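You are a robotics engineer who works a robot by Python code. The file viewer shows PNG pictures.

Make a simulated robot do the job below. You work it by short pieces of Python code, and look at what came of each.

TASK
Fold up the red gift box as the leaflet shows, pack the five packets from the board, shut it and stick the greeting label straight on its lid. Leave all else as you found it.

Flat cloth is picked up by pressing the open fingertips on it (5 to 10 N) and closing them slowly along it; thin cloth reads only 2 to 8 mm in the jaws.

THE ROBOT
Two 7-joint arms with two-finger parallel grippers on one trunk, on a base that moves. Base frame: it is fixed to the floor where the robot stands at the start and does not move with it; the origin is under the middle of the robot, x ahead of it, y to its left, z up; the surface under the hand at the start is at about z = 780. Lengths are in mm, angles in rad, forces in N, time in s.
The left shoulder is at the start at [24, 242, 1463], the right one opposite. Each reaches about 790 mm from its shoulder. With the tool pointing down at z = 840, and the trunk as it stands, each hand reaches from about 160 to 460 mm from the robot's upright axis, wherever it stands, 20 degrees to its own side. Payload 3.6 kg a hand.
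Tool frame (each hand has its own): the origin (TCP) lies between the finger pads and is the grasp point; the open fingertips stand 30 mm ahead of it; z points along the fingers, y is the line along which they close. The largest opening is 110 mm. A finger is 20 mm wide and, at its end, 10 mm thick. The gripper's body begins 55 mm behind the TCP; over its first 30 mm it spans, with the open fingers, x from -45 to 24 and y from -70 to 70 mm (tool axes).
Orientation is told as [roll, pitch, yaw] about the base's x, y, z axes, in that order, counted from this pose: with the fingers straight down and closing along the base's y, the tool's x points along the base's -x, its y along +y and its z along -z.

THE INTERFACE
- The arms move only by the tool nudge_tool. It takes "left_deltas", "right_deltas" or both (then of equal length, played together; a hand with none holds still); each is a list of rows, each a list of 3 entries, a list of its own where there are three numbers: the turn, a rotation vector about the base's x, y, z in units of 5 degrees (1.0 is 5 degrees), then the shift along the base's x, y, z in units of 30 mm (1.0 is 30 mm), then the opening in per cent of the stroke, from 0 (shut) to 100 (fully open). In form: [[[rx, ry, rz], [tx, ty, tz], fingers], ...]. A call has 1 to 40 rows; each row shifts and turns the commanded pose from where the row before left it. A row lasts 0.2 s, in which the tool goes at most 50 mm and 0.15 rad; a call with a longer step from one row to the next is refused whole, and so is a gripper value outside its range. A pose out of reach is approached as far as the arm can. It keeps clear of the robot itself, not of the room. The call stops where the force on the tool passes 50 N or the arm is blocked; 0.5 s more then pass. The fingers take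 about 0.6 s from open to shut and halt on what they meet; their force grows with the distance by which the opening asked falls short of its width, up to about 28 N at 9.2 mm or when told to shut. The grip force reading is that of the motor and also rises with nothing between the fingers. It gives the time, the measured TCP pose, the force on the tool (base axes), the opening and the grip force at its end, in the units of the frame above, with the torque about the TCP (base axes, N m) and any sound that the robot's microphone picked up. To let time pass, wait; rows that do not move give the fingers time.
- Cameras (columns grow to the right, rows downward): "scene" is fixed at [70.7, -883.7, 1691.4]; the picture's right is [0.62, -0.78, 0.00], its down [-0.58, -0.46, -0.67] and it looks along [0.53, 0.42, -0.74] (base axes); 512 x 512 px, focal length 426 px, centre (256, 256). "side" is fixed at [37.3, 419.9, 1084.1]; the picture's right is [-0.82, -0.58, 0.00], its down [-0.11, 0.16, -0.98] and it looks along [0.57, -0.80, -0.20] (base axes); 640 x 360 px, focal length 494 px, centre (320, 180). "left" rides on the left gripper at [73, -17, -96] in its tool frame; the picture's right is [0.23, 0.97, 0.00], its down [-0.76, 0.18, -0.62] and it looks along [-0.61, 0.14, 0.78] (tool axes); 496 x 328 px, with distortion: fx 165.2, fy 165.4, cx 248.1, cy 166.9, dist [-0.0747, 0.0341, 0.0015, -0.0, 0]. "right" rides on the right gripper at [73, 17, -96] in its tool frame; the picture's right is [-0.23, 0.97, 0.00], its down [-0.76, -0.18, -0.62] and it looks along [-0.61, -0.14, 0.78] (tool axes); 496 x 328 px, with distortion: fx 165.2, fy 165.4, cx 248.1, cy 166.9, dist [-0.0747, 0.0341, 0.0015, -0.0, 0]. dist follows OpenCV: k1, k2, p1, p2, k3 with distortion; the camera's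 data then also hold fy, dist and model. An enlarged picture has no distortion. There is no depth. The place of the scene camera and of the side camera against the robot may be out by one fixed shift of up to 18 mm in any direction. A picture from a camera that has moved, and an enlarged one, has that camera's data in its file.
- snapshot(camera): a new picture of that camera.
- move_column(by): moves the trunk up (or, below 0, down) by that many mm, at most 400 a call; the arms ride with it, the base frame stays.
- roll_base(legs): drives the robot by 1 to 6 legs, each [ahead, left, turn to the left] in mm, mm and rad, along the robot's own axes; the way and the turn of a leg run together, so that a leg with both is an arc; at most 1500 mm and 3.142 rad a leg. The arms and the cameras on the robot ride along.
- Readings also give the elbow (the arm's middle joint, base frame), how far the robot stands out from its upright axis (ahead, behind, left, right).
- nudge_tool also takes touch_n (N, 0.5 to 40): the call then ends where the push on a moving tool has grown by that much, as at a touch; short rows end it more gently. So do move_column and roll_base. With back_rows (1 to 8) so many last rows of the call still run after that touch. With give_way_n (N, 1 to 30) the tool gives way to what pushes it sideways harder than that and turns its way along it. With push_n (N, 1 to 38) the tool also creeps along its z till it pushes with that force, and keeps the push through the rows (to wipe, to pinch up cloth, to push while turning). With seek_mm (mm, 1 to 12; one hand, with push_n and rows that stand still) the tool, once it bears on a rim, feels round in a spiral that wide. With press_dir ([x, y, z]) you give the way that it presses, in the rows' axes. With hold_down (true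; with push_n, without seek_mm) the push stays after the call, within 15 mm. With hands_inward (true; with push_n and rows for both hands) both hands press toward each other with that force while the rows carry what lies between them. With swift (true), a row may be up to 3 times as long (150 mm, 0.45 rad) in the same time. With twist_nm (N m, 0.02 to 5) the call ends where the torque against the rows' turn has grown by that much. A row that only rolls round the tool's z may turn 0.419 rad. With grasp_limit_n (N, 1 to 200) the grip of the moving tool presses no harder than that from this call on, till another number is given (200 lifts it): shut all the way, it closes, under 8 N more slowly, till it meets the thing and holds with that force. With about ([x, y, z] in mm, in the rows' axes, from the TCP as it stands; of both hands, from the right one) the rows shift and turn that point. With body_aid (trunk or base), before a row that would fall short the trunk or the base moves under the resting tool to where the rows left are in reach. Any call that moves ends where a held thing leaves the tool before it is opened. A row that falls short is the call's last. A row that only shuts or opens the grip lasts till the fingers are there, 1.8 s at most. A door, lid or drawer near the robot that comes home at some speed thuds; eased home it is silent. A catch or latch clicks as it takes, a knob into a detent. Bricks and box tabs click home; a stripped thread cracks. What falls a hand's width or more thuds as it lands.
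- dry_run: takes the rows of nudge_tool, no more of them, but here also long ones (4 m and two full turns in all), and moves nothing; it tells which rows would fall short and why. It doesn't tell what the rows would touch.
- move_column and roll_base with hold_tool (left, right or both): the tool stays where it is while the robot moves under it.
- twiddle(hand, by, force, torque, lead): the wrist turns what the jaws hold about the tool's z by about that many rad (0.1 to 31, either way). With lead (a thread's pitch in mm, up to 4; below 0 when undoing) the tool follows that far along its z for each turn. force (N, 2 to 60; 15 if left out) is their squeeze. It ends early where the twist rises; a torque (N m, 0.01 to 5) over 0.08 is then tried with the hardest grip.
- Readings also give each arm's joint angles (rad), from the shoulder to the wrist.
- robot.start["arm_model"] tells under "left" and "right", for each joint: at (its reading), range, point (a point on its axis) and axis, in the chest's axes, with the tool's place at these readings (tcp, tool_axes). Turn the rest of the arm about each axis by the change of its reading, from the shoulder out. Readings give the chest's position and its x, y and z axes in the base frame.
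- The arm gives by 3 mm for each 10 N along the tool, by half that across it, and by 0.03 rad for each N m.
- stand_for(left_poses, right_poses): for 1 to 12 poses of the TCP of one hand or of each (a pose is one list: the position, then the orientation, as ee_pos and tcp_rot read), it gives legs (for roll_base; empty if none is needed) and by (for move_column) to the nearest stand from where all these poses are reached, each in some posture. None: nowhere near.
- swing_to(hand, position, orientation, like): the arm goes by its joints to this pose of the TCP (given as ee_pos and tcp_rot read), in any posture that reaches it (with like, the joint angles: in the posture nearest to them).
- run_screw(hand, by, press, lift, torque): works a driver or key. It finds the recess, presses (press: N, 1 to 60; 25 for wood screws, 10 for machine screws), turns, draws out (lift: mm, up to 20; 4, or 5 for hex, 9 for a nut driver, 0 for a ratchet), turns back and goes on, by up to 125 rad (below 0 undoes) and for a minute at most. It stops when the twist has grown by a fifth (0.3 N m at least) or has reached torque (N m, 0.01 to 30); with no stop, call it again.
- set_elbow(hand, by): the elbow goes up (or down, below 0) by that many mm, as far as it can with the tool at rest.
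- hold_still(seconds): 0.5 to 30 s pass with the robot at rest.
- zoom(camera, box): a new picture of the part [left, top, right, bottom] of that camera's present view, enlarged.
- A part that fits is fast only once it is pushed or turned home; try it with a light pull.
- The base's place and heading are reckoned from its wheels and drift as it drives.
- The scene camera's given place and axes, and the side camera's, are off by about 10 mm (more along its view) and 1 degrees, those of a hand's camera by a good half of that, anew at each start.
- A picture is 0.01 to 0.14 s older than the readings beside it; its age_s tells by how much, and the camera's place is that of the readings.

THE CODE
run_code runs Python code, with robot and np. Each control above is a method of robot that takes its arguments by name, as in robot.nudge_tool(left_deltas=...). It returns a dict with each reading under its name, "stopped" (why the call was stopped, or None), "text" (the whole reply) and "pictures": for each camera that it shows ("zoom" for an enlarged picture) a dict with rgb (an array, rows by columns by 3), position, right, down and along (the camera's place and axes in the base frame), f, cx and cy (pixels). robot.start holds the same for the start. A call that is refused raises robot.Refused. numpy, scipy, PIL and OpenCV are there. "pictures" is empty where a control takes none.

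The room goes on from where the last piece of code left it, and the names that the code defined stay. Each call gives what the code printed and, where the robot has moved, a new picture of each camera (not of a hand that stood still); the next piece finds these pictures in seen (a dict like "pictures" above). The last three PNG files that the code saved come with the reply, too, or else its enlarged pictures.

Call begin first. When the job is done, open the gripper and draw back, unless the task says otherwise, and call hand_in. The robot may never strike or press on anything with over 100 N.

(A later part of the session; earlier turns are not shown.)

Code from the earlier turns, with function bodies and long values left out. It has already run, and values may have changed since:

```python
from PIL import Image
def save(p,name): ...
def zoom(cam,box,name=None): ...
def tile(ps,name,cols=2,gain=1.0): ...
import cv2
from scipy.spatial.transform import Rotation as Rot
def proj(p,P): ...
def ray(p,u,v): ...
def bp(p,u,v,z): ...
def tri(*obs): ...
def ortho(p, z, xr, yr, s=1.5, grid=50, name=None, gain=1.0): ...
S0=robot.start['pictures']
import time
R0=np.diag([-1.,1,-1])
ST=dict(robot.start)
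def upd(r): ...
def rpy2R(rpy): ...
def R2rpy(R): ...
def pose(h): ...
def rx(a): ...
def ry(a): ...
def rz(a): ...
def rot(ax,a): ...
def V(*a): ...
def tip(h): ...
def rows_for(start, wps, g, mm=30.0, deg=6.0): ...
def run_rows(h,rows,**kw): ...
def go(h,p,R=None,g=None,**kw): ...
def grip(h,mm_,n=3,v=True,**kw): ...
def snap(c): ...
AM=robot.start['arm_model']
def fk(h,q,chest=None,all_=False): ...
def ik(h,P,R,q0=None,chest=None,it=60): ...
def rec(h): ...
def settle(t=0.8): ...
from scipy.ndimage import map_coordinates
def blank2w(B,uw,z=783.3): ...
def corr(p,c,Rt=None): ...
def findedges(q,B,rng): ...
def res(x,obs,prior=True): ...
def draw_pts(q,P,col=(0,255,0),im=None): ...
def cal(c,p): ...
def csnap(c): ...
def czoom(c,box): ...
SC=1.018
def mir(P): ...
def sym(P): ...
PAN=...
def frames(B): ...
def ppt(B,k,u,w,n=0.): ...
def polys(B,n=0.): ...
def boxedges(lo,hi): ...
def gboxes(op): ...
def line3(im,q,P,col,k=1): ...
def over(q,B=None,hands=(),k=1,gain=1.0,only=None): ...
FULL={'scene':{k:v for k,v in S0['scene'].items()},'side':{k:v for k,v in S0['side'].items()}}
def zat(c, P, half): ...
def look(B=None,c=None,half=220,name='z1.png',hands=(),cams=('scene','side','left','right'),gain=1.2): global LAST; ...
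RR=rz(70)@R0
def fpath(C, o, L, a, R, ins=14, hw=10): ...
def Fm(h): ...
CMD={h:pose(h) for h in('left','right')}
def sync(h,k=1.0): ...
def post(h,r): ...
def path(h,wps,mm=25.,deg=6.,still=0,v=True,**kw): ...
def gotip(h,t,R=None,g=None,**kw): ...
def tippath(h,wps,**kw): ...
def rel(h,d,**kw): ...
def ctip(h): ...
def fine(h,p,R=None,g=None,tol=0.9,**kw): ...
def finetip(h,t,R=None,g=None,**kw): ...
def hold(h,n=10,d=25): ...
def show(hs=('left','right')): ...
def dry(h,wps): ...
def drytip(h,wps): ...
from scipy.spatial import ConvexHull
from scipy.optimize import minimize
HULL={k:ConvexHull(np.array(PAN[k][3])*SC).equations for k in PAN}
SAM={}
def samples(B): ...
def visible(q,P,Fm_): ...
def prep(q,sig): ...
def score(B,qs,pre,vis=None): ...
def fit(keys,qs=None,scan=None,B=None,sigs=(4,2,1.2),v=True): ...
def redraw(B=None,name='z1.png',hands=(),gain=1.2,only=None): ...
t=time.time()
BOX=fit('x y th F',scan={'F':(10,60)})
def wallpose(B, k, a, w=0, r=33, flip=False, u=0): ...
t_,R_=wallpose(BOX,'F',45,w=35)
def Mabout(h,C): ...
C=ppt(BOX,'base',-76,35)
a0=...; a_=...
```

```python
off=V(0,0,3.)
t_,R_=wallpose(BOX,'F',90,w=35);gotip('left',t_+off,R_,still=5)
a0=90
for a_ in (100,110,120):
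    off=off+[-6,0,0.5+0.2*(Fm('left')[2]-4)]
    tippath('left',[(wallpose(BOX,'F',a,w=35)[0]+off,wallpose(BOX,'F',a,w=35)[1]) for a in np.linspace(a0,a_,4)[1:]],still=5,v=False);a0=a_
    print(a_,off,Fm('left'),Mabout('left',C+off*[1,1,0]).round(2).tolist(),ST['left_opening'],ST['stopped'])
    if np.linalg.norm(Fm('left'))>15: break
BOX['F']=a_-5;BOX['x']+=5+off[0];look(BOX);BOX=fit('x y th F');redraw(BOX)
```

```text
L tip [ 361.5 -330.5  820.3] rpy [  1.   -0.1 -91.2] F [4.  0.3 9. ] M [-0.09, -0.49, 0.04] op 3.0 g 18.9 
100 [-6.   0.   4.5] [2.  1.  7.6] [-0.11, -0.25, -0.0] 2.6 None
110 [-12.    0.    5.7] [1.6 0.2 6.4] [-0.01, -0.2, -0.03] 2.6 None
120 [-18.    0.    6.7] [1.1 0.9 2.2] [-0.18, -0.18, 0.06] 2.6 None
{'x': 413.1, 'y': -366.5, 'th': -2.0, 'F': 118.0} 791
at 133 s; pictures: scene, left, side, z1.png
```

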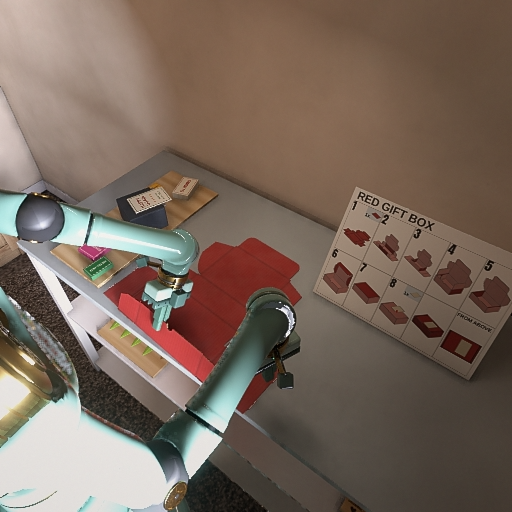

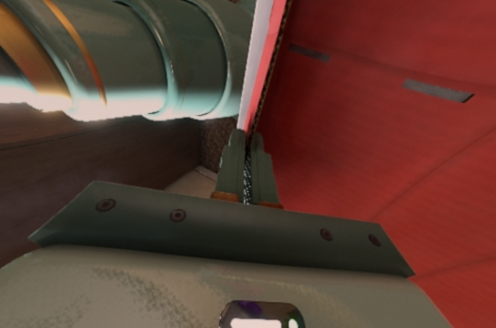

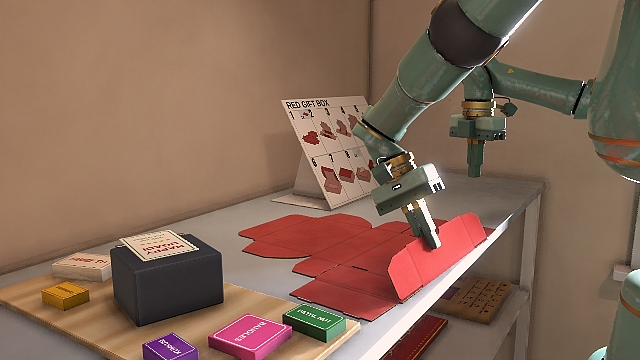

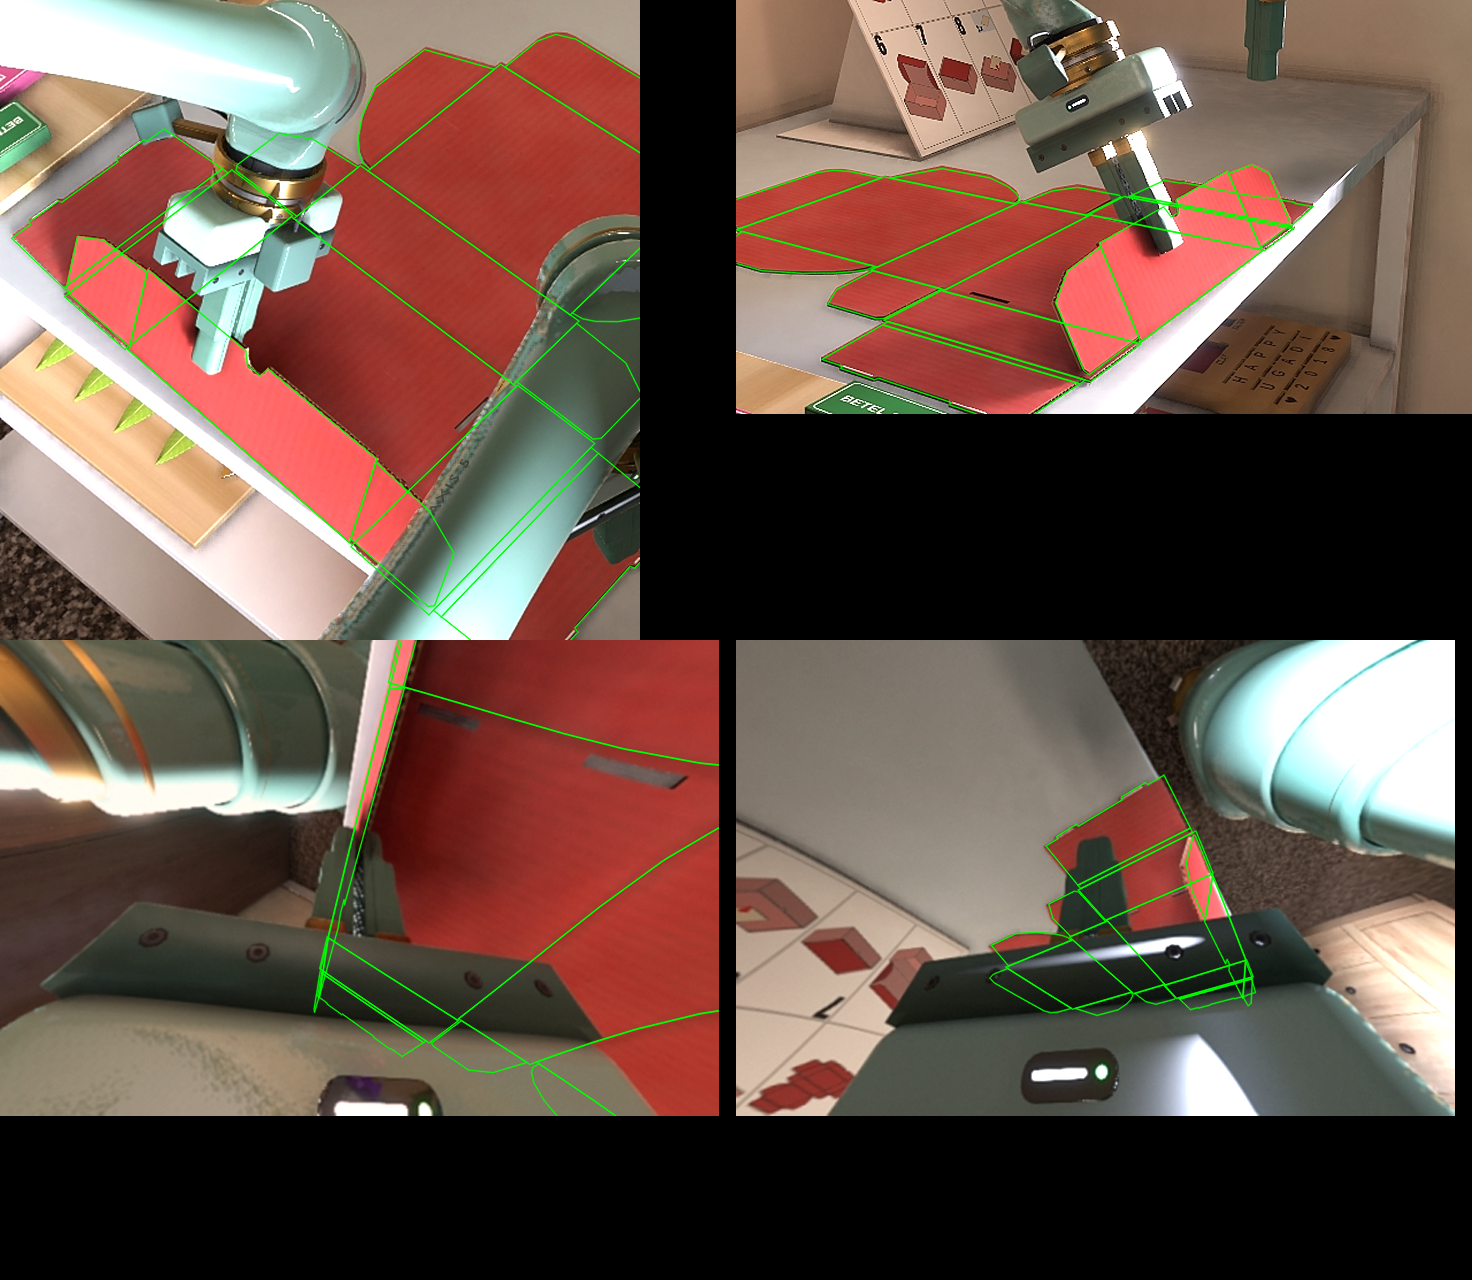

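```python
t0,R0_=tip('left'),pose('left')[1]
C=ppt(BOX,'base',-76,35)
def about(h,C,ax,angs,shift=None):
    p,R=CMD[h];n=len(angs)
    return [(C+rot(ax,a)@(p-C)+(0 if shift is None else np.array(shift,float)*(i+1)/n),rot(ax,a)@R) for i,a in enumerate(angs)]
for d in (-10,-10,-8):
    path('left',about('left',C,rz(BOX['th'])@V(0,1,0),[d/2,d]),still=6,v=False);print(np.degrees(ST['left_tcp_rot']),Fm('left'),Mabout('left',C).round(2).tolist())
grip('left',60,n=4)
BOX['F']=90;look(BOX);BOX=fit('x y th F',scan={'F':(50,110)});redraw(BOX)
```

```text
[-20.    0.1 -91.7] [0.3 0.4 1.1] [-0.21, -0.07, 0.07]
[ -9.9   0.1 -91.6] [ 0.2 -0.1  0.7] [-0.04, -0.07, 0.02]
[ -2.1  -0.1 -91.4] [ 0.6  0.3 -0.8] [0.07, -0.05, 0.01]
L tip [ 339.3 -329.6  822.2] rpy [ -1.9  -0.3 -91.6] F [-0.1  0.3  0.2] M [0.0, 0.0, -0.01] op 60.1 g 0.0 
{'x': 411.3, 'y': -366.5, 'th': -2.1, 'F': 85.5} 817
at 140 s; pictures: scene, left, side, z1.png
```

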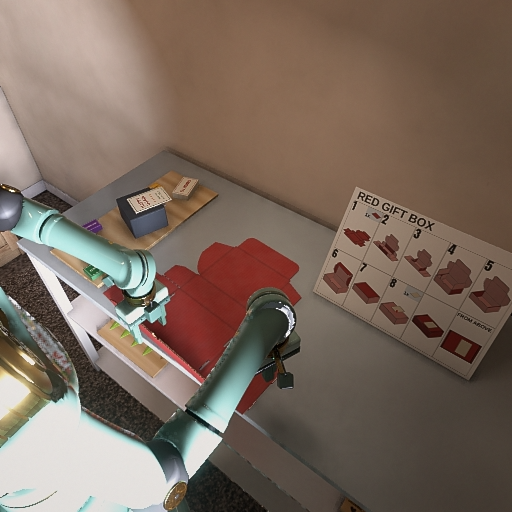

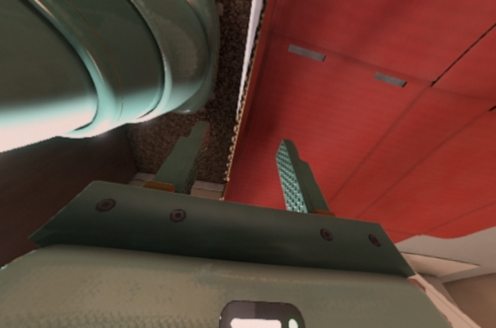

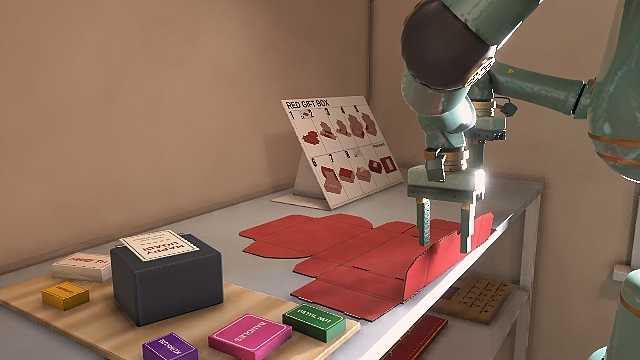

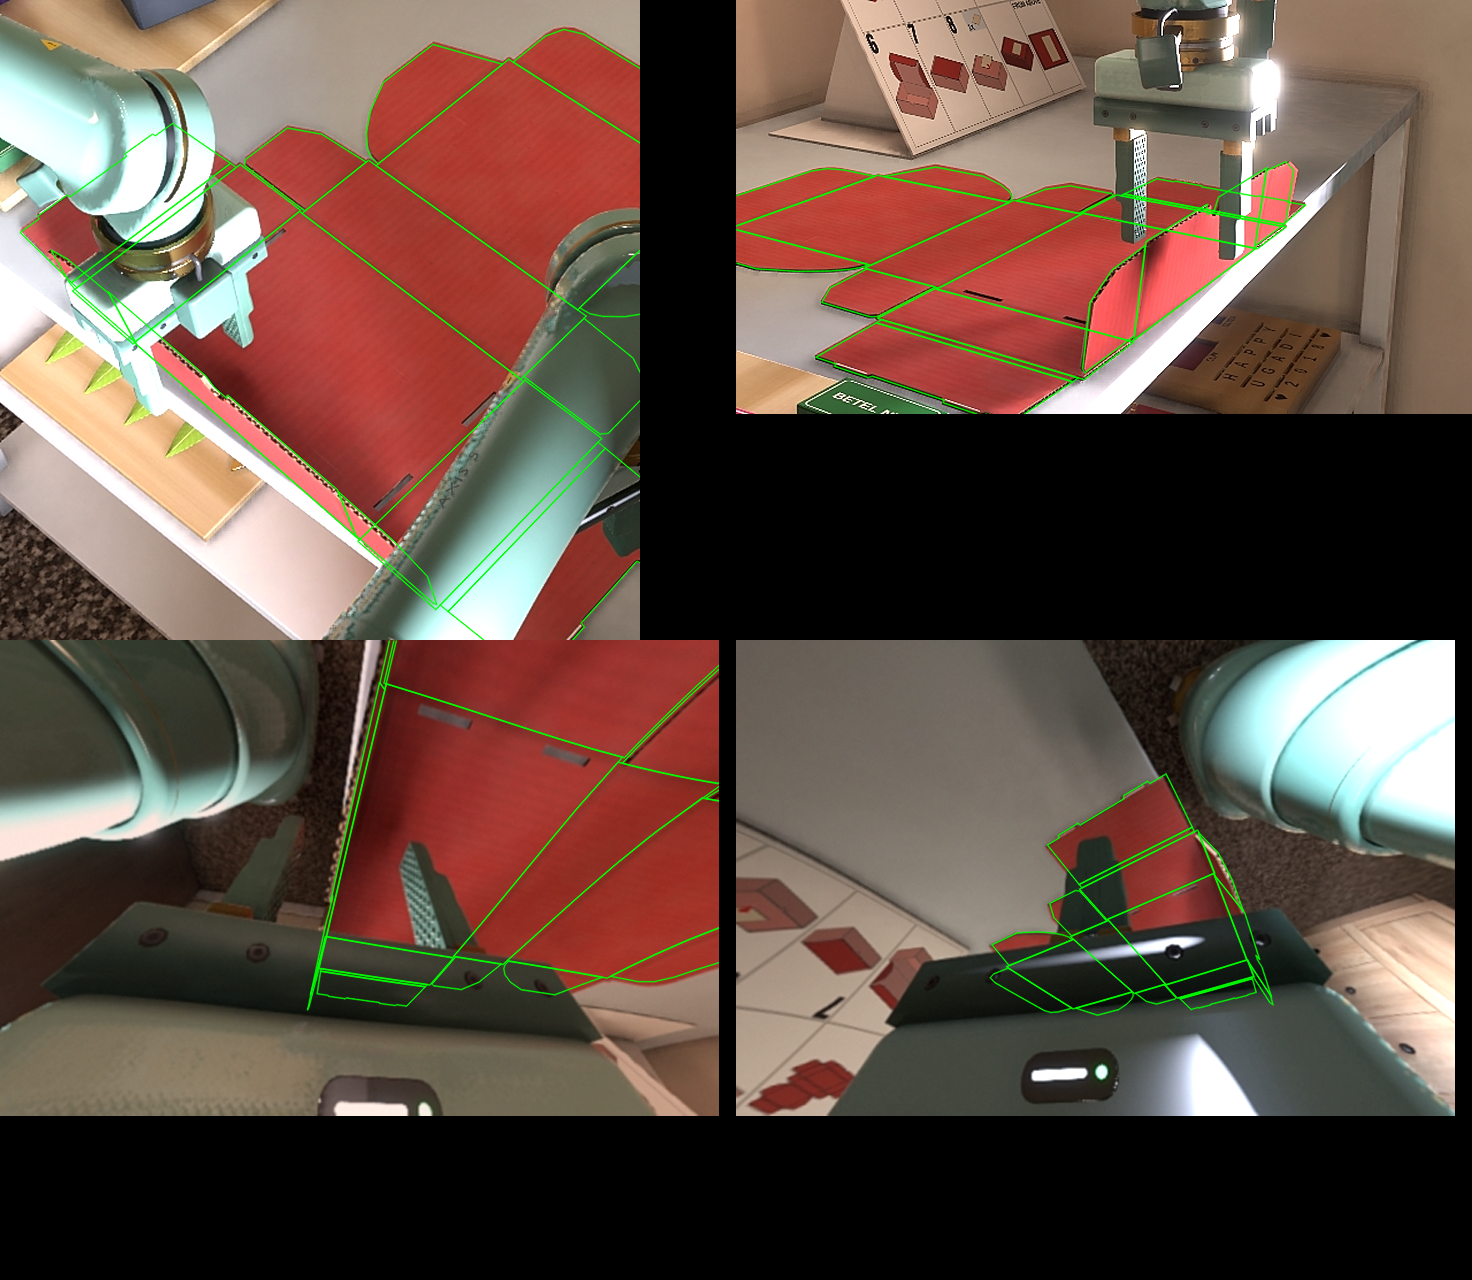

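```python
settle(10);look(BOX);B2=fit('x y th F')
SC0=cal('scene',S0['scene'])
ortho(SC0,780,(200,1000),(-1000,300),s=1.0,name='z1.png',gain=1.3)
q=zat('side',V(760,-580,800),250);Image.fromarray(over(q,None,k=1.5)).save('z2.png');QS=q
```

```text
{'x': 411.2, 'y': -366.4, 'th': -2.2, 'F': 85.6} 816
at 150 s; pictures: scene, side, z1.png, z2.png
```

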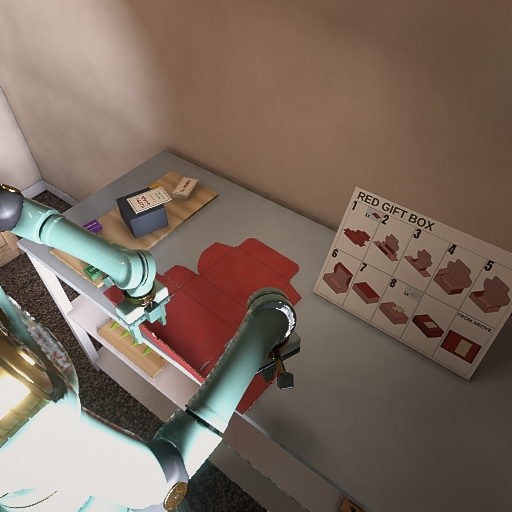

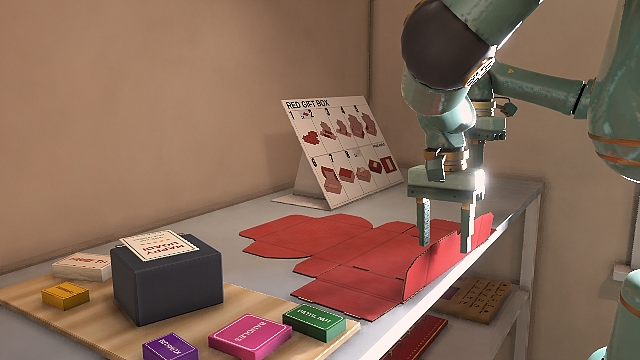

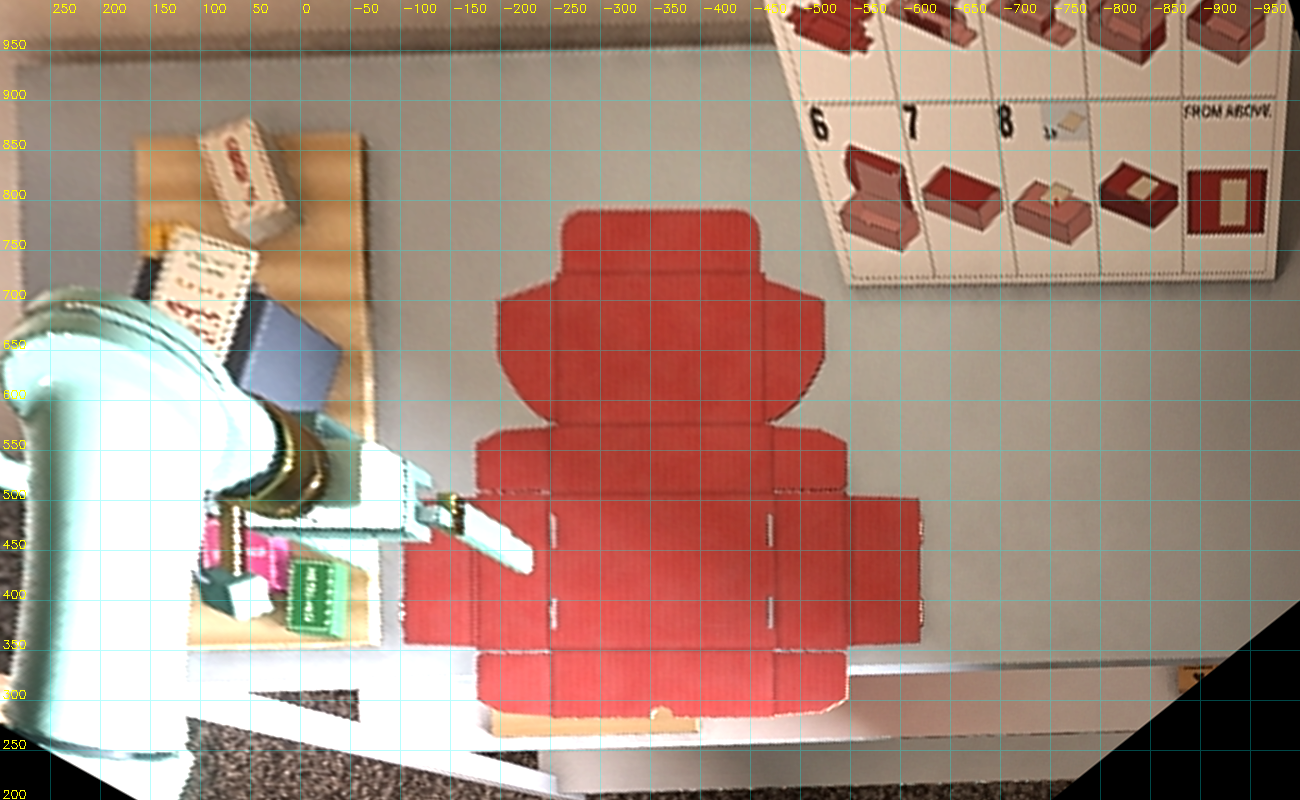

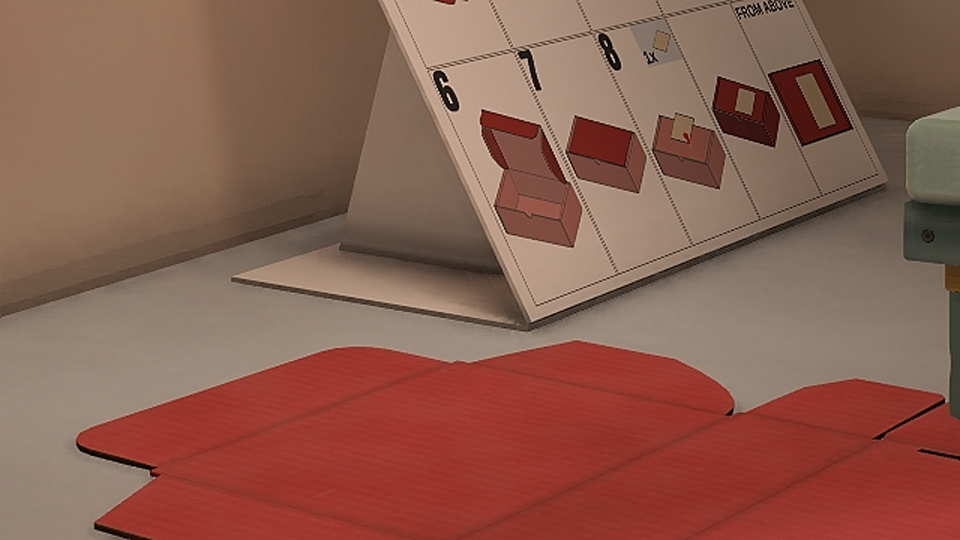

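```python
def earpose(B,k,phi,u=108,w=150,fl=1):
    # grip ear k (or any side-hinged panel) from its outer/top side; phi: obliquity toward the wall's crease
    R,t=frames(B)[k];sg=1 if k[-1]=='l' else -1;su=1 if k[1]=='B' else -1
    z=R@V(-su*np.sin(np.radians(phi)),-sg*np.cos(np.radians(phi)),0)
    xx=R@V(-su*np.cos(np.radians(phi)),sg*np.sin(np.radians(phi)),0)*fl
    return R@V(su*u,sg*w,0)+t,np.stack([xx,np.cross(z,xx),z],1)
def P6(t,R): return [float(v) for v in np.r_[t-30*R[:,2],R2rpy(R)]]
for th in(0,-20,-30,-40):
  for phi in (30,45):
    Ba={**BOX,'x':400,'y':-355,'th':th,'z':870};Bt={**Ba,'z':781.7}
    Lp=[P6(*wallpose(Ba,'F',68,w=35)),P6(*wallpose(Bt,'F',85,w=35))]
    Rp=[P6(*earpose(Ba,'eBr',phi))]+[P6(*earpose({**Bt,'B':a},'eBr',phi)) for a in(50,90,122)]
    r=robot.stand_for(left_poses=Lp,right_poses=Rp);print(th,phi,r['text'][:200])
```

```text
0 30 legs: [[-75.0, -150.0, 0.0], [0.0, 0.0, 0.262]]
by: -400.0
0 45 legs: [[-75.0, 0.0, 0.0], [0.0, 0.0, 0.524]]
by: -400.0
-20 30 legs: [[0.0, 0.0, 0.262]]
by: -200.0
-20 45 legs: [[0.0, -75.0, 0.0], [0.0, 0.0, 0.262]]
by: -200.0
-30 30 legs: [[0.0, 0.0, 0.262]]
by: -200.0
-30 45 legs: [[75.0, -75.0, 0.0], [0.0, 0.0, 0.262]]
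by: -100.0
-40 30 legs: [[0.0, 0.0, 0.262]]
by: -100.0
-40 45 legs: [[0.0, 75.0, 0.0]]
by: -200.0
at 150 s; pictures: scene, side
```

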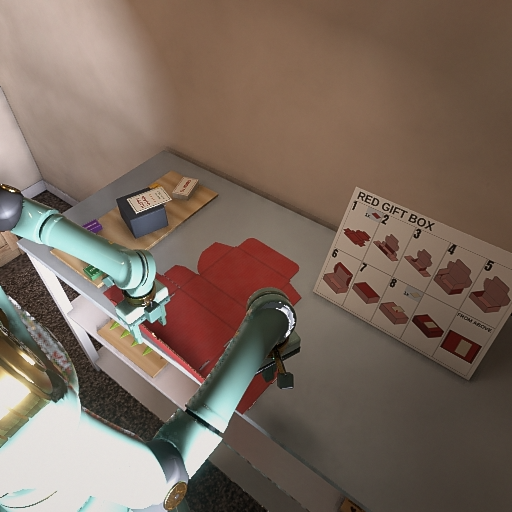

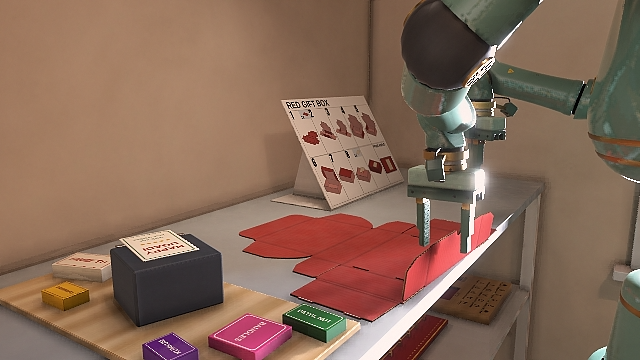

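```python
rel('left',[0,0,80],v=False)
go('left',V(400,-290,1070),rz(-90)@R0,v=False);go('right',V(400,-640,1070),RR,v=False)
r=upd(robot.move_column(by=-150));settle(1);sync('left');sync('right');print(r['text'])
for th in(0,-20,-30,-40):
  for phi in (25,35,45):
    Ba={**BOX,'x':400,'y':-355,'th':th,'z':870};Bt={**Ba,'z':781.7}
    Lp=[P6(*wallpose(Ba,'F',68,w=35)),P6(*wallpose(Bt,'F',85,w=35))]
    Rp=[P6(*earpose(Ba,'eBr',phi))]+[P6(*earpose({**Bt,'B':a},'eBr',phi)) for a in(50,90,122)]
    print(th,phi,[robot.stand_for(right_poses=[p_])['text'].replace('\n',' ') for p_ in Rp],robot.stand_for(left_poses=Lp)['text'].replace('\n',' '))
```

```text
clock: 156.8
left_ee_pos: [399.4, -288.9, 920.4]
left_tcp_rot: [0.001, -0.004, -1.573]
left_force: [-0.2, -0.2, -0.1]
left_moment: [0.03, 0.01, -0.02]
left_opening: 60.1
left_grip_force: 0.0
left_joint angles: [1.531, 0.457, -1.698, 1.951, 1.881, -1.728, 0.476]
left_elbow: [356.8, -3.7, 1152.9]
right_ee_pos: [398.9, -639.1, 917.6]
right_tcp_rot: [0.006, 0.005, 1.218]
right_force: [-0.1, -0.3, -0.3]
right_moment: [-0.02, 0.0, 0.02]
right_opening: 0.0
right_grip_force: 20.1
right_joint angles: [0.518, 0.696, -0.389, 2.101, 2.733, 2.88, 1.319]
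right_elbow: [185.3, -794.4, 988.4]
trunk travel left (down, up): [-322.0, 441.0]
robot x, y, heading: [-0.8, -359.3, -0.0]
stands out: [459.0, 274.0, 414.0, 510.0]
chest position: [47.2, -360.1, 1209.0]
chest axes: [[0.9918, -0.0014, -0.1279], [0.0014, 1.0, 0.0], [0.1279, -0.0001, 0.9918]]
0 25 ['legs: [] by: -200.0', 'legs: [] by: -200.0', 'legs: [] by: -100.0', 'legs: [] by: 0.0'] legs: [] by: 100.0
0 35 ['legs: [] by: -300.0', 'legs: [] by: -200.0', 'legs: [] by: -100.0', 'legs: [] by: 0.0'] legs: [] by: 100.0
0 45 ['legs: [] by: -300.0', 'legs: [] by: -200.0', 'legs: [] by: 0.0', 'legs: [] by: 0.0'] legs: [] by: 100.0
-20 25 ['legs: [] by: -100.0', 'legs: [] by: -100.0', 'legs: [] by: 0.0', 'legs: [] by: 0.0'] legs: [] by: 0.0
-20 35 ['legs: [] by: -200.0', 'legs: [] by: -100.0', 'legs: [] by: 0.0', 'legs: [] by: 0.0'] legs: [] by: 0.0
-20 45 ['legs: [] by: -200.0', 'legs: [] by: -100.0', 'legs: [] by: 0.0', 'legs: [] by: 0.0'] legs: [] by: 0.0
-30 25 ['legs: [] by: -100.0', 'legs: [] by: 0.0', 'legs: [] by: 0.0', 'legs: [] by: 0.0'] legs: [] by: 0.0
-30 35 ['legs: [] by: -100.0', 'legs: [] by: 0.0', 'legs: [] by: 0.0', 'legs: [] by: 0.0'] legs: [] by: 0.0
-30 45 ['legs: [] by: -100.0', 'legs: [] by: 0.0', 'legs: [] by: 0.0', 'legs: [] by: 0.0'] legs: [] by: 0.0
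-40 25 ['legs: [] by: 0.0', 'legs: [] by: 0.0', 'legs: [] by: 0.0', 'legs: [] by: 0.0'] legs: [] by: 0.0
-40 35 ['legs: [] by: 0.0', 'legs: [] by: 0.0', 'legs: [] by: 0.0', 'legs: [] by: 0.0'] legs: [] by: 0.0
-40 45 ['legs: [] by: -100.0', 'legs: [] by: 0.0', 'legs: [] by: 0.0', 'legs: [] by: 0.0'] legs: [] by: 0.0
at 158 s; pictures: scene, left, side
```

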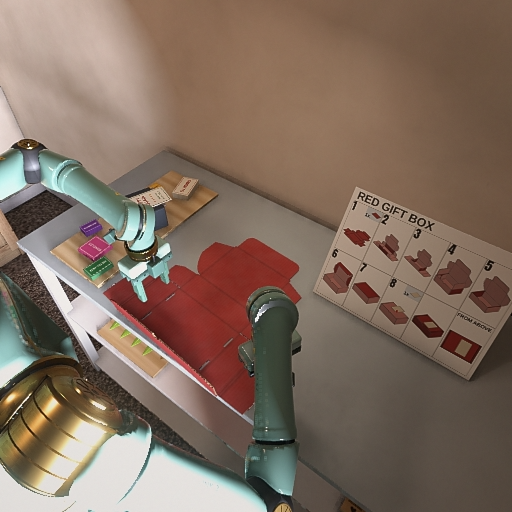

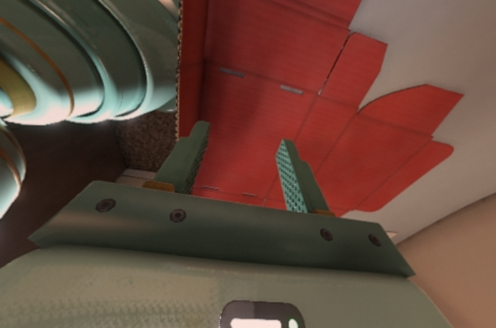

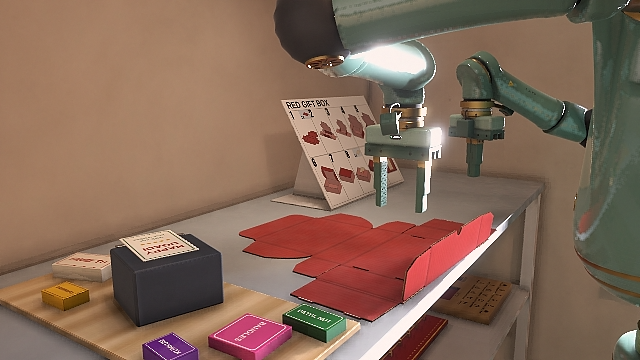

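```python
def bpy(p,u,v,y):
    o,d=ray(p,u,v);return o+d*(y-o[1])/d[1]
qs_=cal('side',FULL['side']);print(bpy(qs_,612,320,-360),bpy(qs_,573,240,-360),bpy(qs_,600,278,-360))
def outline(B):
    out=[]
    for P in polys(B).values():
        for a_,b_ in zip(P,np.roll(P,-1,0)): out.append(np.linspace(a_,b_,12))
    return np.vstack(out)
def clear(B):
    P=outline(B);dl=np.hypot(np.maximum(0,712-P[:,0]),np.maximum(0,P[:,1]+548)).min()
    db=np.hypot(np.maximum(0,352-P[:,0]),np.maximum(0,-78-P[:,1])).min();dr=np.hypot(P[:,0],P[:,1]+360).min()
    return round(dl),round(db),round(dr)
for f in np.linspace(0,1,6): print(clear({**BOX,'x':411-(411-385)*min(1,2*f),'y':-366+f*16,'th':-2-33*f}))
Bt={**BOX,'x':385,'y':-350,'th':-35};Ba={**Bt,'z':880}
print(drytip('left',[wallpose(BOX,'F',86,w=35),wallpose(Bt,'F',86,w=35),wallpose(Ba,'F',66,w=35)]))
for phi in(28,35):
    t_,R_=earpose(Ba,'eBr',phi);print(t_,R_.round(2).tolist())
    print(drytip('right',[(t_-50*R_[:,2],R_),(t_,R_)]+[earpose({**Ba,'B':a,'z':max(781.7,880-2*a)},'eBr',phi) for a in(25,50,90,122)]))
```

```text
[  91.3 -360.   754. ] [ 152.7 -360.   864.5] [ 112.6 -360.   814.1]
(39, 27, 328)
(38, 20, 314)
(9, 15, 294)
(16, 14, 274)
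(21, 15, 254)
(23, 21, 233)
left hand would fall short: row 3 (row 3: joint 4 at its end (1 is at the shoulder); short by 7.0 mm and 0.017 rad; the last pose is in reach with the trunk moved by 50.0 mm; with body_aid the robot looks for a place from which the rows are in reach)
[ 387.4 -534.8  880. ] [[-0.99, 0.0, 0.12], [0.12, -0.0, 0.99], [0.0, 1.0, 0.0]]
right hand would fall short: row 1, 2, 3, 4, 5, 6 (row 1: joint 5, 6 at its end (1 is at the shoulder); short by 43.0 mm and 1.763 rad; another posture of the arm reaches the last pose; with body_aid the robot looks for a place from which the rows are in reach)
[ 387.4 -534.8  880. ] [[-1.0, 0.0, -0.0], [-0.0, 0.0, 1.0], [0.0, 1.0, 0.0]]
right hand would fall short: row 1, 2, 3, 4, 5, 6 (row 1: joint 5, 6 at its end (1 is at the shoulder); short by 39.0 mm and 1.71 rad; another posture of the arm reaches the last pose; with body_aid the robot looks for a place from which the rows are in reach)
at 158 s; pictures: scene, side
```

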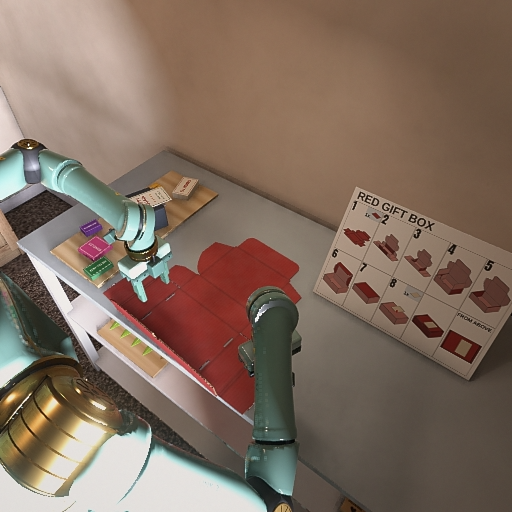

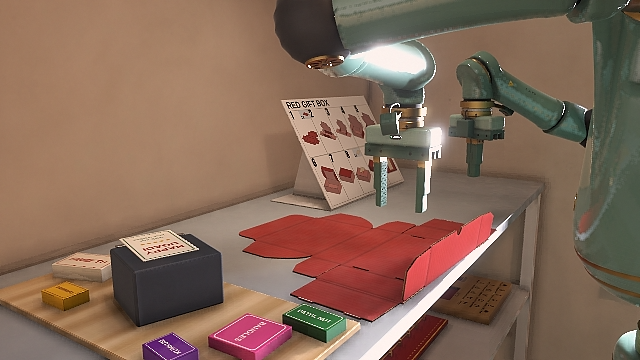

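```python
def ik2(h,P,R,q0,chest=None,it=40,ns=0.3):
    q=np.array(q0,float);rg=np.array(AM[h]['range']);mid=rg.mean(1);hw=(rg[:,1]-rg[:,0])/2
    for k in range(it):
        p,Rc,pts,axs=fk(h,q,chest,True)
        e=np.r_[(P-p)/200,Rot.from_matrix(R@Rc.T).as_rotvec()]
        J=np.vstack([np.cross(axs,p-pts).T/200,axs.T]);Jp=J.T@np.linalg.inv(J@J.T+1e-3*np.eye(6))
        u=(q-mid)/hw;gq=-u**7*ns*(k<it-8)
        dq=Jp@e+(np.eye(7)-np.linalg.pinv(J)@J)@gq
        if np.linalg.norm(e)<2e-3 and np.abs(dq).max()<3e-3: break
        dq*=min(1,0.4/max(1e-9,np.abs(dq).max()));q=np.clip(q+dq,rg[:,0],rg[:,1])
    return q,np.linalg.norm(e),np.minimum(q-rg[:,0],rg[:,1]-q).min(),pts[3]
def postures(h,wps,N=24,tipc=True,chest=None,v=True):
    rg=np.array(AM[h]['range']);rs=np.random.RandomState(1);W=[(np.array(w[0])-(30*w[1][:,2] if tipc else 0),w[1]) for w in wps];sols=[]
    dense=[W[0]]
    for a_,b_ in zip(W[:-1],W[1:]):
        rv=Rot.from_matrix(b_[1]@a_[1].T).as_rotvec();n=int(max(1,np.linalg.norm(rv)/0.35,np.linalg.norm(b_[0]-a_[0])/80))
        dense+=[(a_[0]+(b_[0]-a_[0])*(i+1)/n,Rot.from_rotvec(rv*(i+1)/n).as_matrix()@a_[1]) for i in range(n)]
    for i in range(N):
        q0=rs.uniform(rg[:,0],rg[:,1])*0.8;q0[:4]=np.array([0.7,0.4,-0.5 if h=='left' else 0.5,1.4])+rs.randn(4)*0.3
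        q,e,m,el=ik2(h,*dense[0],q0,chest,it=60)
        if e>0.01 or any(np.abs(q-s[1]).max()<0.5 for s in sols): continue
        qq=q;mm_=m;em=e;ez=el[2]
        for w in dense[1:]:
            qq,e,m,el2=ik2(h,*w,qq,chest,it=20);mm_=min(mm_,m);em=max(em,e);ez=min(ez,el2[2])
        sols.append((mm_-10*em,q,qq,em,el,ez))
    sols.sort(key=lambda s:-s[0])
    if v:
        for s in sols[:5]: print(round(s[0],2),s[1].round(2).tolist(),'->',s[2].round(2).tolist(),'err',round(s[3],3),'elbow',s[4],round(s[5]))
    return sols
phi=30;t_,R_=earpose(Ba,'eBr',phi)
WB=[(t_-50*R_[:,2],R_),(t_,R_)]+[earpose({**Ba,'B':a,'z':max(781.7,880-2*a)},'eBr',phi) for a in(25,50,90,122)]
sols=postures('right',WB)
```

```text
0.34 [0.31, 1.01, -0.73, 1.46, -0.8, 1.46, 2.19] -> [0.63, 1.11, -1.7, 2.17, -0.84, -0.78, 1.4] err 0.001 elbow [ 122.1 -853.6 1031.3] 1025
0.33 [0.08, 0.59, -0.02, 1.46, -1.56, 1.86, 2.4] -> [-0.5, 0.38, -0.13, 2.17, -2.33, 0.56, 1.54] err 0.002 elbow [  83.9 -773.2  947. ] 937
0.16 [0.09, 0.45, 0.15, 1.46, 2.7, -2.05, 0.62] -> [-0.51, 0.01, 0.1, 2.17, 1.31, -0.95, -1.54] err 0.0 elbow [  85.8 -738.8  927.4] 904
-8.04 [1.16, 1.1, -2.0, 1.46, -2.46, -1.43, -0.6] -> [-0.33, 0.81, -0.51, 2.2, -2.86, 0.33, -3.0] err 0.804 elbow [ 203.4 -866.5 1112.5] 994
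at 158 s; pictures: none, as the robot has not moved
```

```python
def swing(h,t,R,like=None,tipc=True):
    p=np.array(t,float)-(30*R[:,2] if tipc else 0)
    if like is not None: like=[float(v) for v in ik2(h,p,R,like)[0]]
    kw={} if like is None else {'like':like}
    r=upd(robot.swing_to(hand=h,position=[float(v) for v in p],orientation=[float(v) for v in R2rpy(R)],**kw));settle(0.8);sync(h);show(h);print(ST[h+'_joint angles'],ST[h+'_elbow']);return r
go('right',V(380,-700,960),RR,v=False)
swing('right',V(390,-680,950),R_,sols[0][1])
t_,Rw=wallpose(BOX,'F',86,w=35,r=30)
gotip('left',t_+[0,0,65],Rw,36,v=False);finetip('left',t_,Rw,mm=12)
for g in (20,8): grip('left',g,n=2,v=False)
grip('left',0,n=3)
print(drytip('right',WB))
```

```text
SHORT ['right hand out of reach, approached as far as the arm can: row 3 (row 3: joint 5, 6 at its end (1 is at the shoulder); short by 11.0 mm and 0.0 rad)']
R tip [ 390.5 -680.2  950.7] rpy [90.2  0.1 -5. ] F [ 0.  -0.4 -0.1] M [-0.03, 0.0, 0.0] op 0.0 g 20.4 
[0.419, 1.248, -0.785, 1.41, -0.707, 1.716, 2.107] [117.3, -891.3, 1094.0]
L tip [ 334.3 -330.   813. ] rpy [  4.4  -0.2 -92. ] F [1.  1.1 1.1] M [-0.14, -0.1, 0.07] op 2.5 g 27.7 
every row is in reach
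at 173 s; pictures: scene, right, left, side
```

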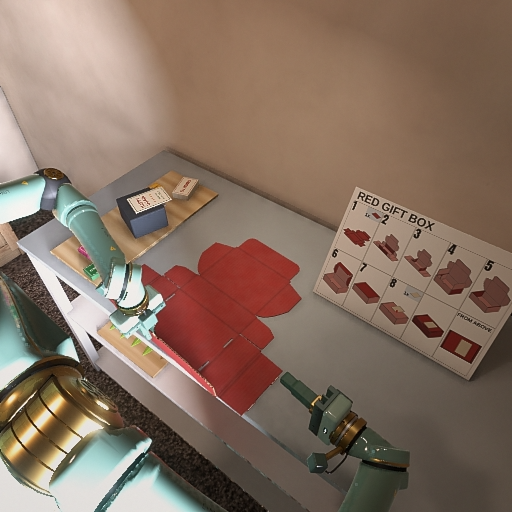

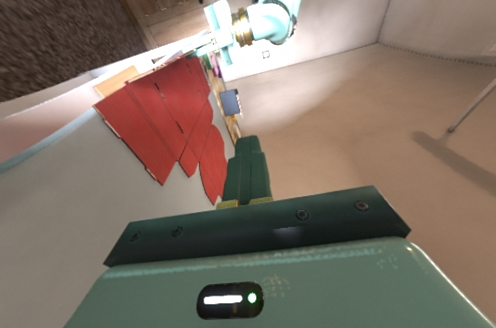

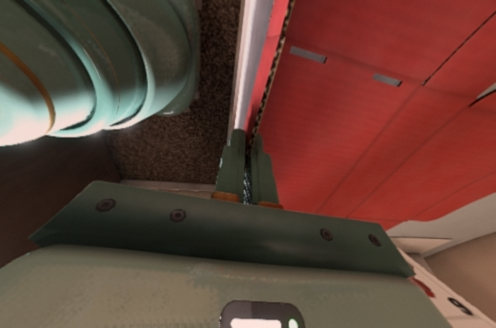

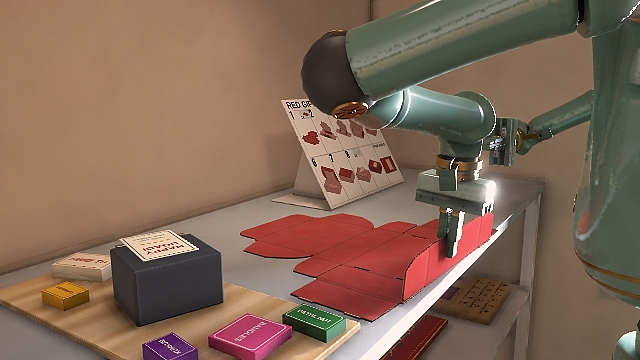

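```python
W=[]
for x_,y_,th_ in[(395,-366,-4),(383,-366,-10),(381,-362,-17),(381,-358,-25),(385,-352,-35)]:
    Bq={**BOX,'x':x_,'y':y_,'th':th_,'z':783};print(clear(Bq));W.append(wallpose(Bq,'F',86,w=35,r=30))
tippath('left',W,mm=8,deg=2.5,still=3)
BOX.update(x=385,y=-352,th=-35);look(BOX,half=300);BOX=fit('x y th F');redraw(BOX)
```

```text
(56, 25, 312)
(29, 23, 295)
(13, 18, 282)
(21, 17, 262)
(22, 23, 233)
L tip [ 340.9 -277.5  812.6] rpy [   4.2   -0.2 -124.8] F [0.5 0.3 0.1] M [0.02, -0.03, -0.02] op 2.5 g 28.6 
{'x': 385.5, 'y': -351.3, 'th': -35.9, 'F': 85.0} 1067
at 177 s; pictures: scene, left, side, z1.png
```

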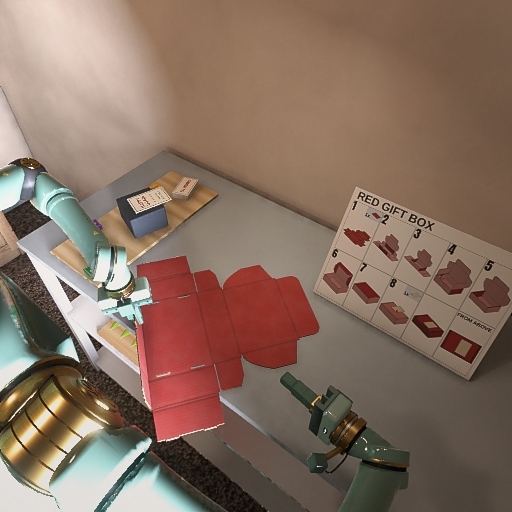

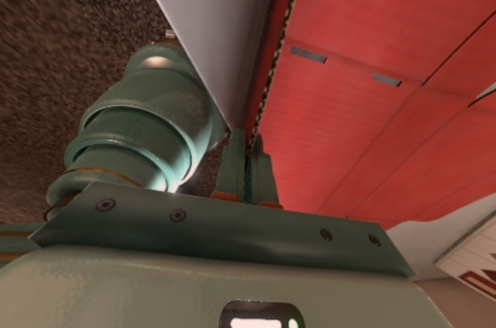

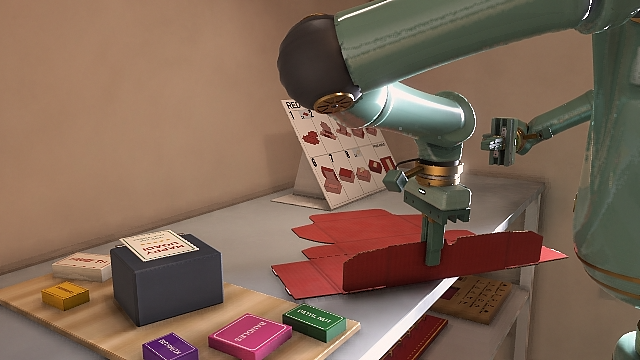

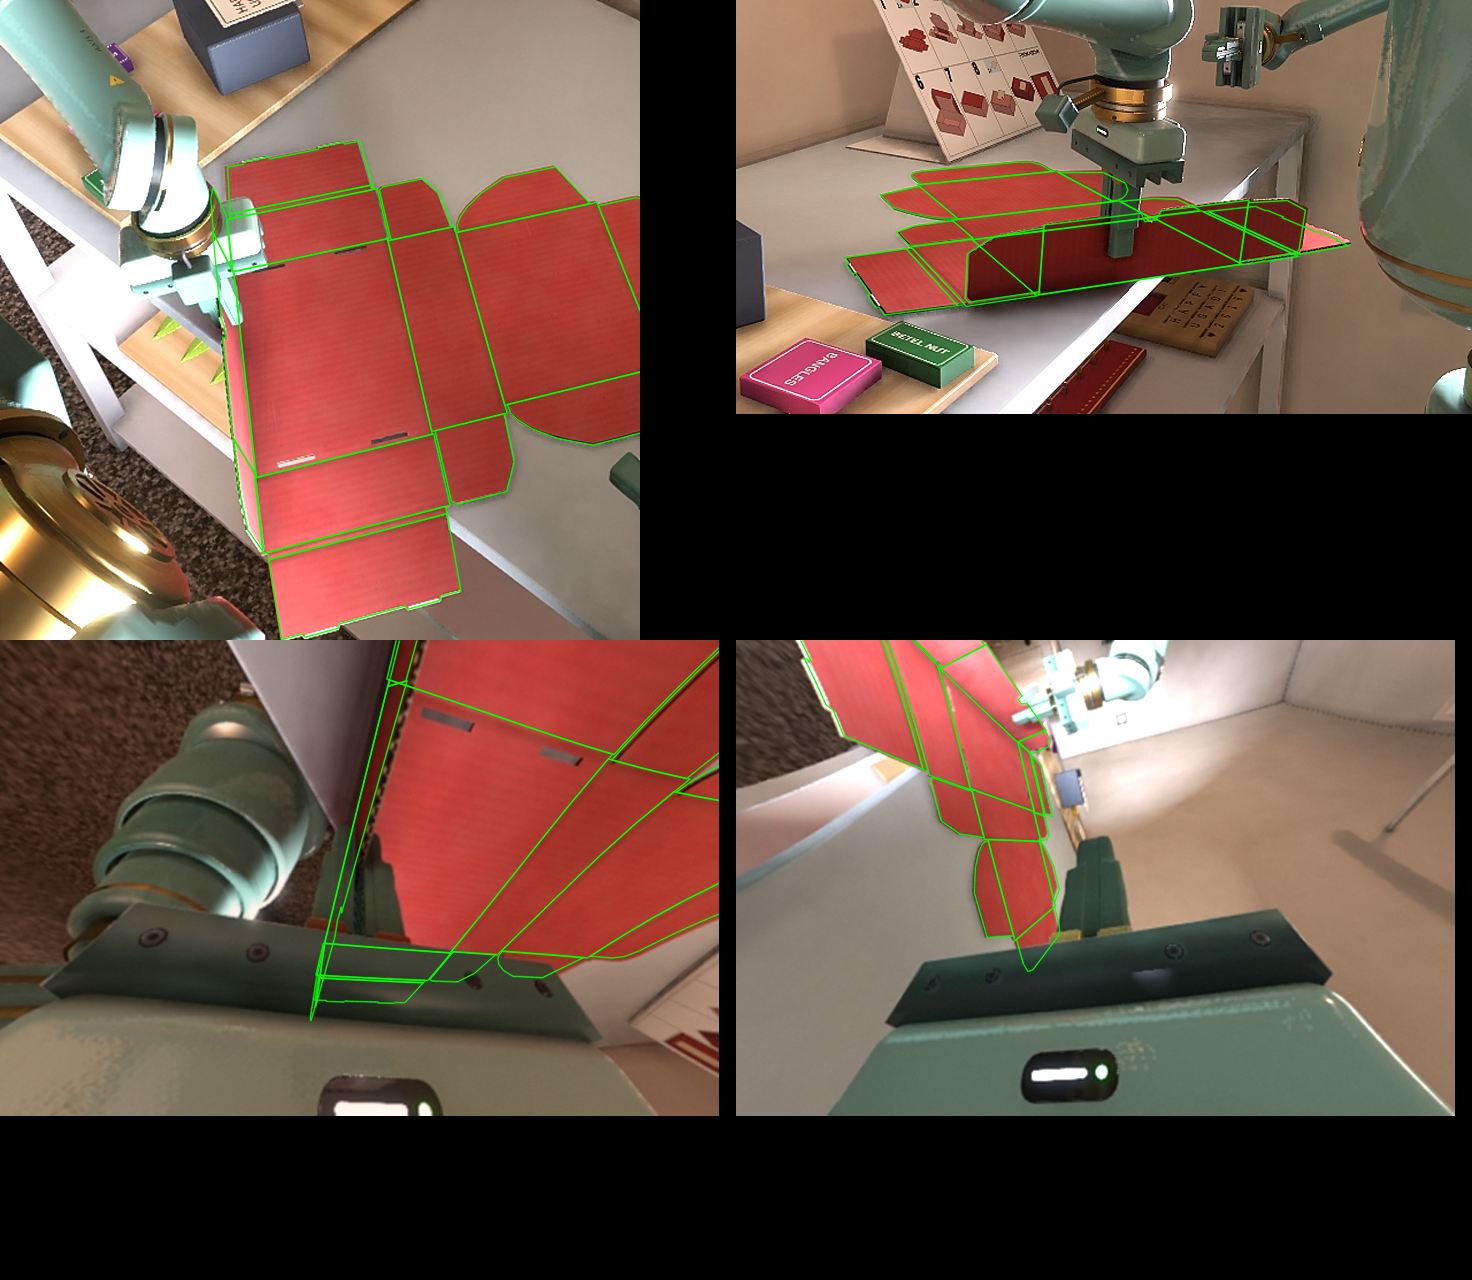

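```python
wax=rz(BOX['th'])@V(0,1,0);C=ppt(BOX,'base',-76,35)
W=about('left',C,wax,[-5,-10,-15,-20,-25],shift=[0,0,65]);print(dry('left',W))
path('left',W,mm=6,deg=2.5,still=6);print(Mabout('left',C+[0,0,65]).round(2).tolist())
BOX.update(z=850,pitch=0,F=62,B=-3,lid=-1);look(BOX,half=300,c=V(420,-420,850))
```

```text
every row is in reach
L tip [ 330.9 -272.8  872.8] rpy [  29.2   -0.5 -125. ] F [-0.3 -0.3 -0.8] M [0.02, 0.06, -0.01] op 2.5 g 28.4 
[0.03, 0.02, 0.0]
at 181 s; pictures: scene, left, side, z1.png
```

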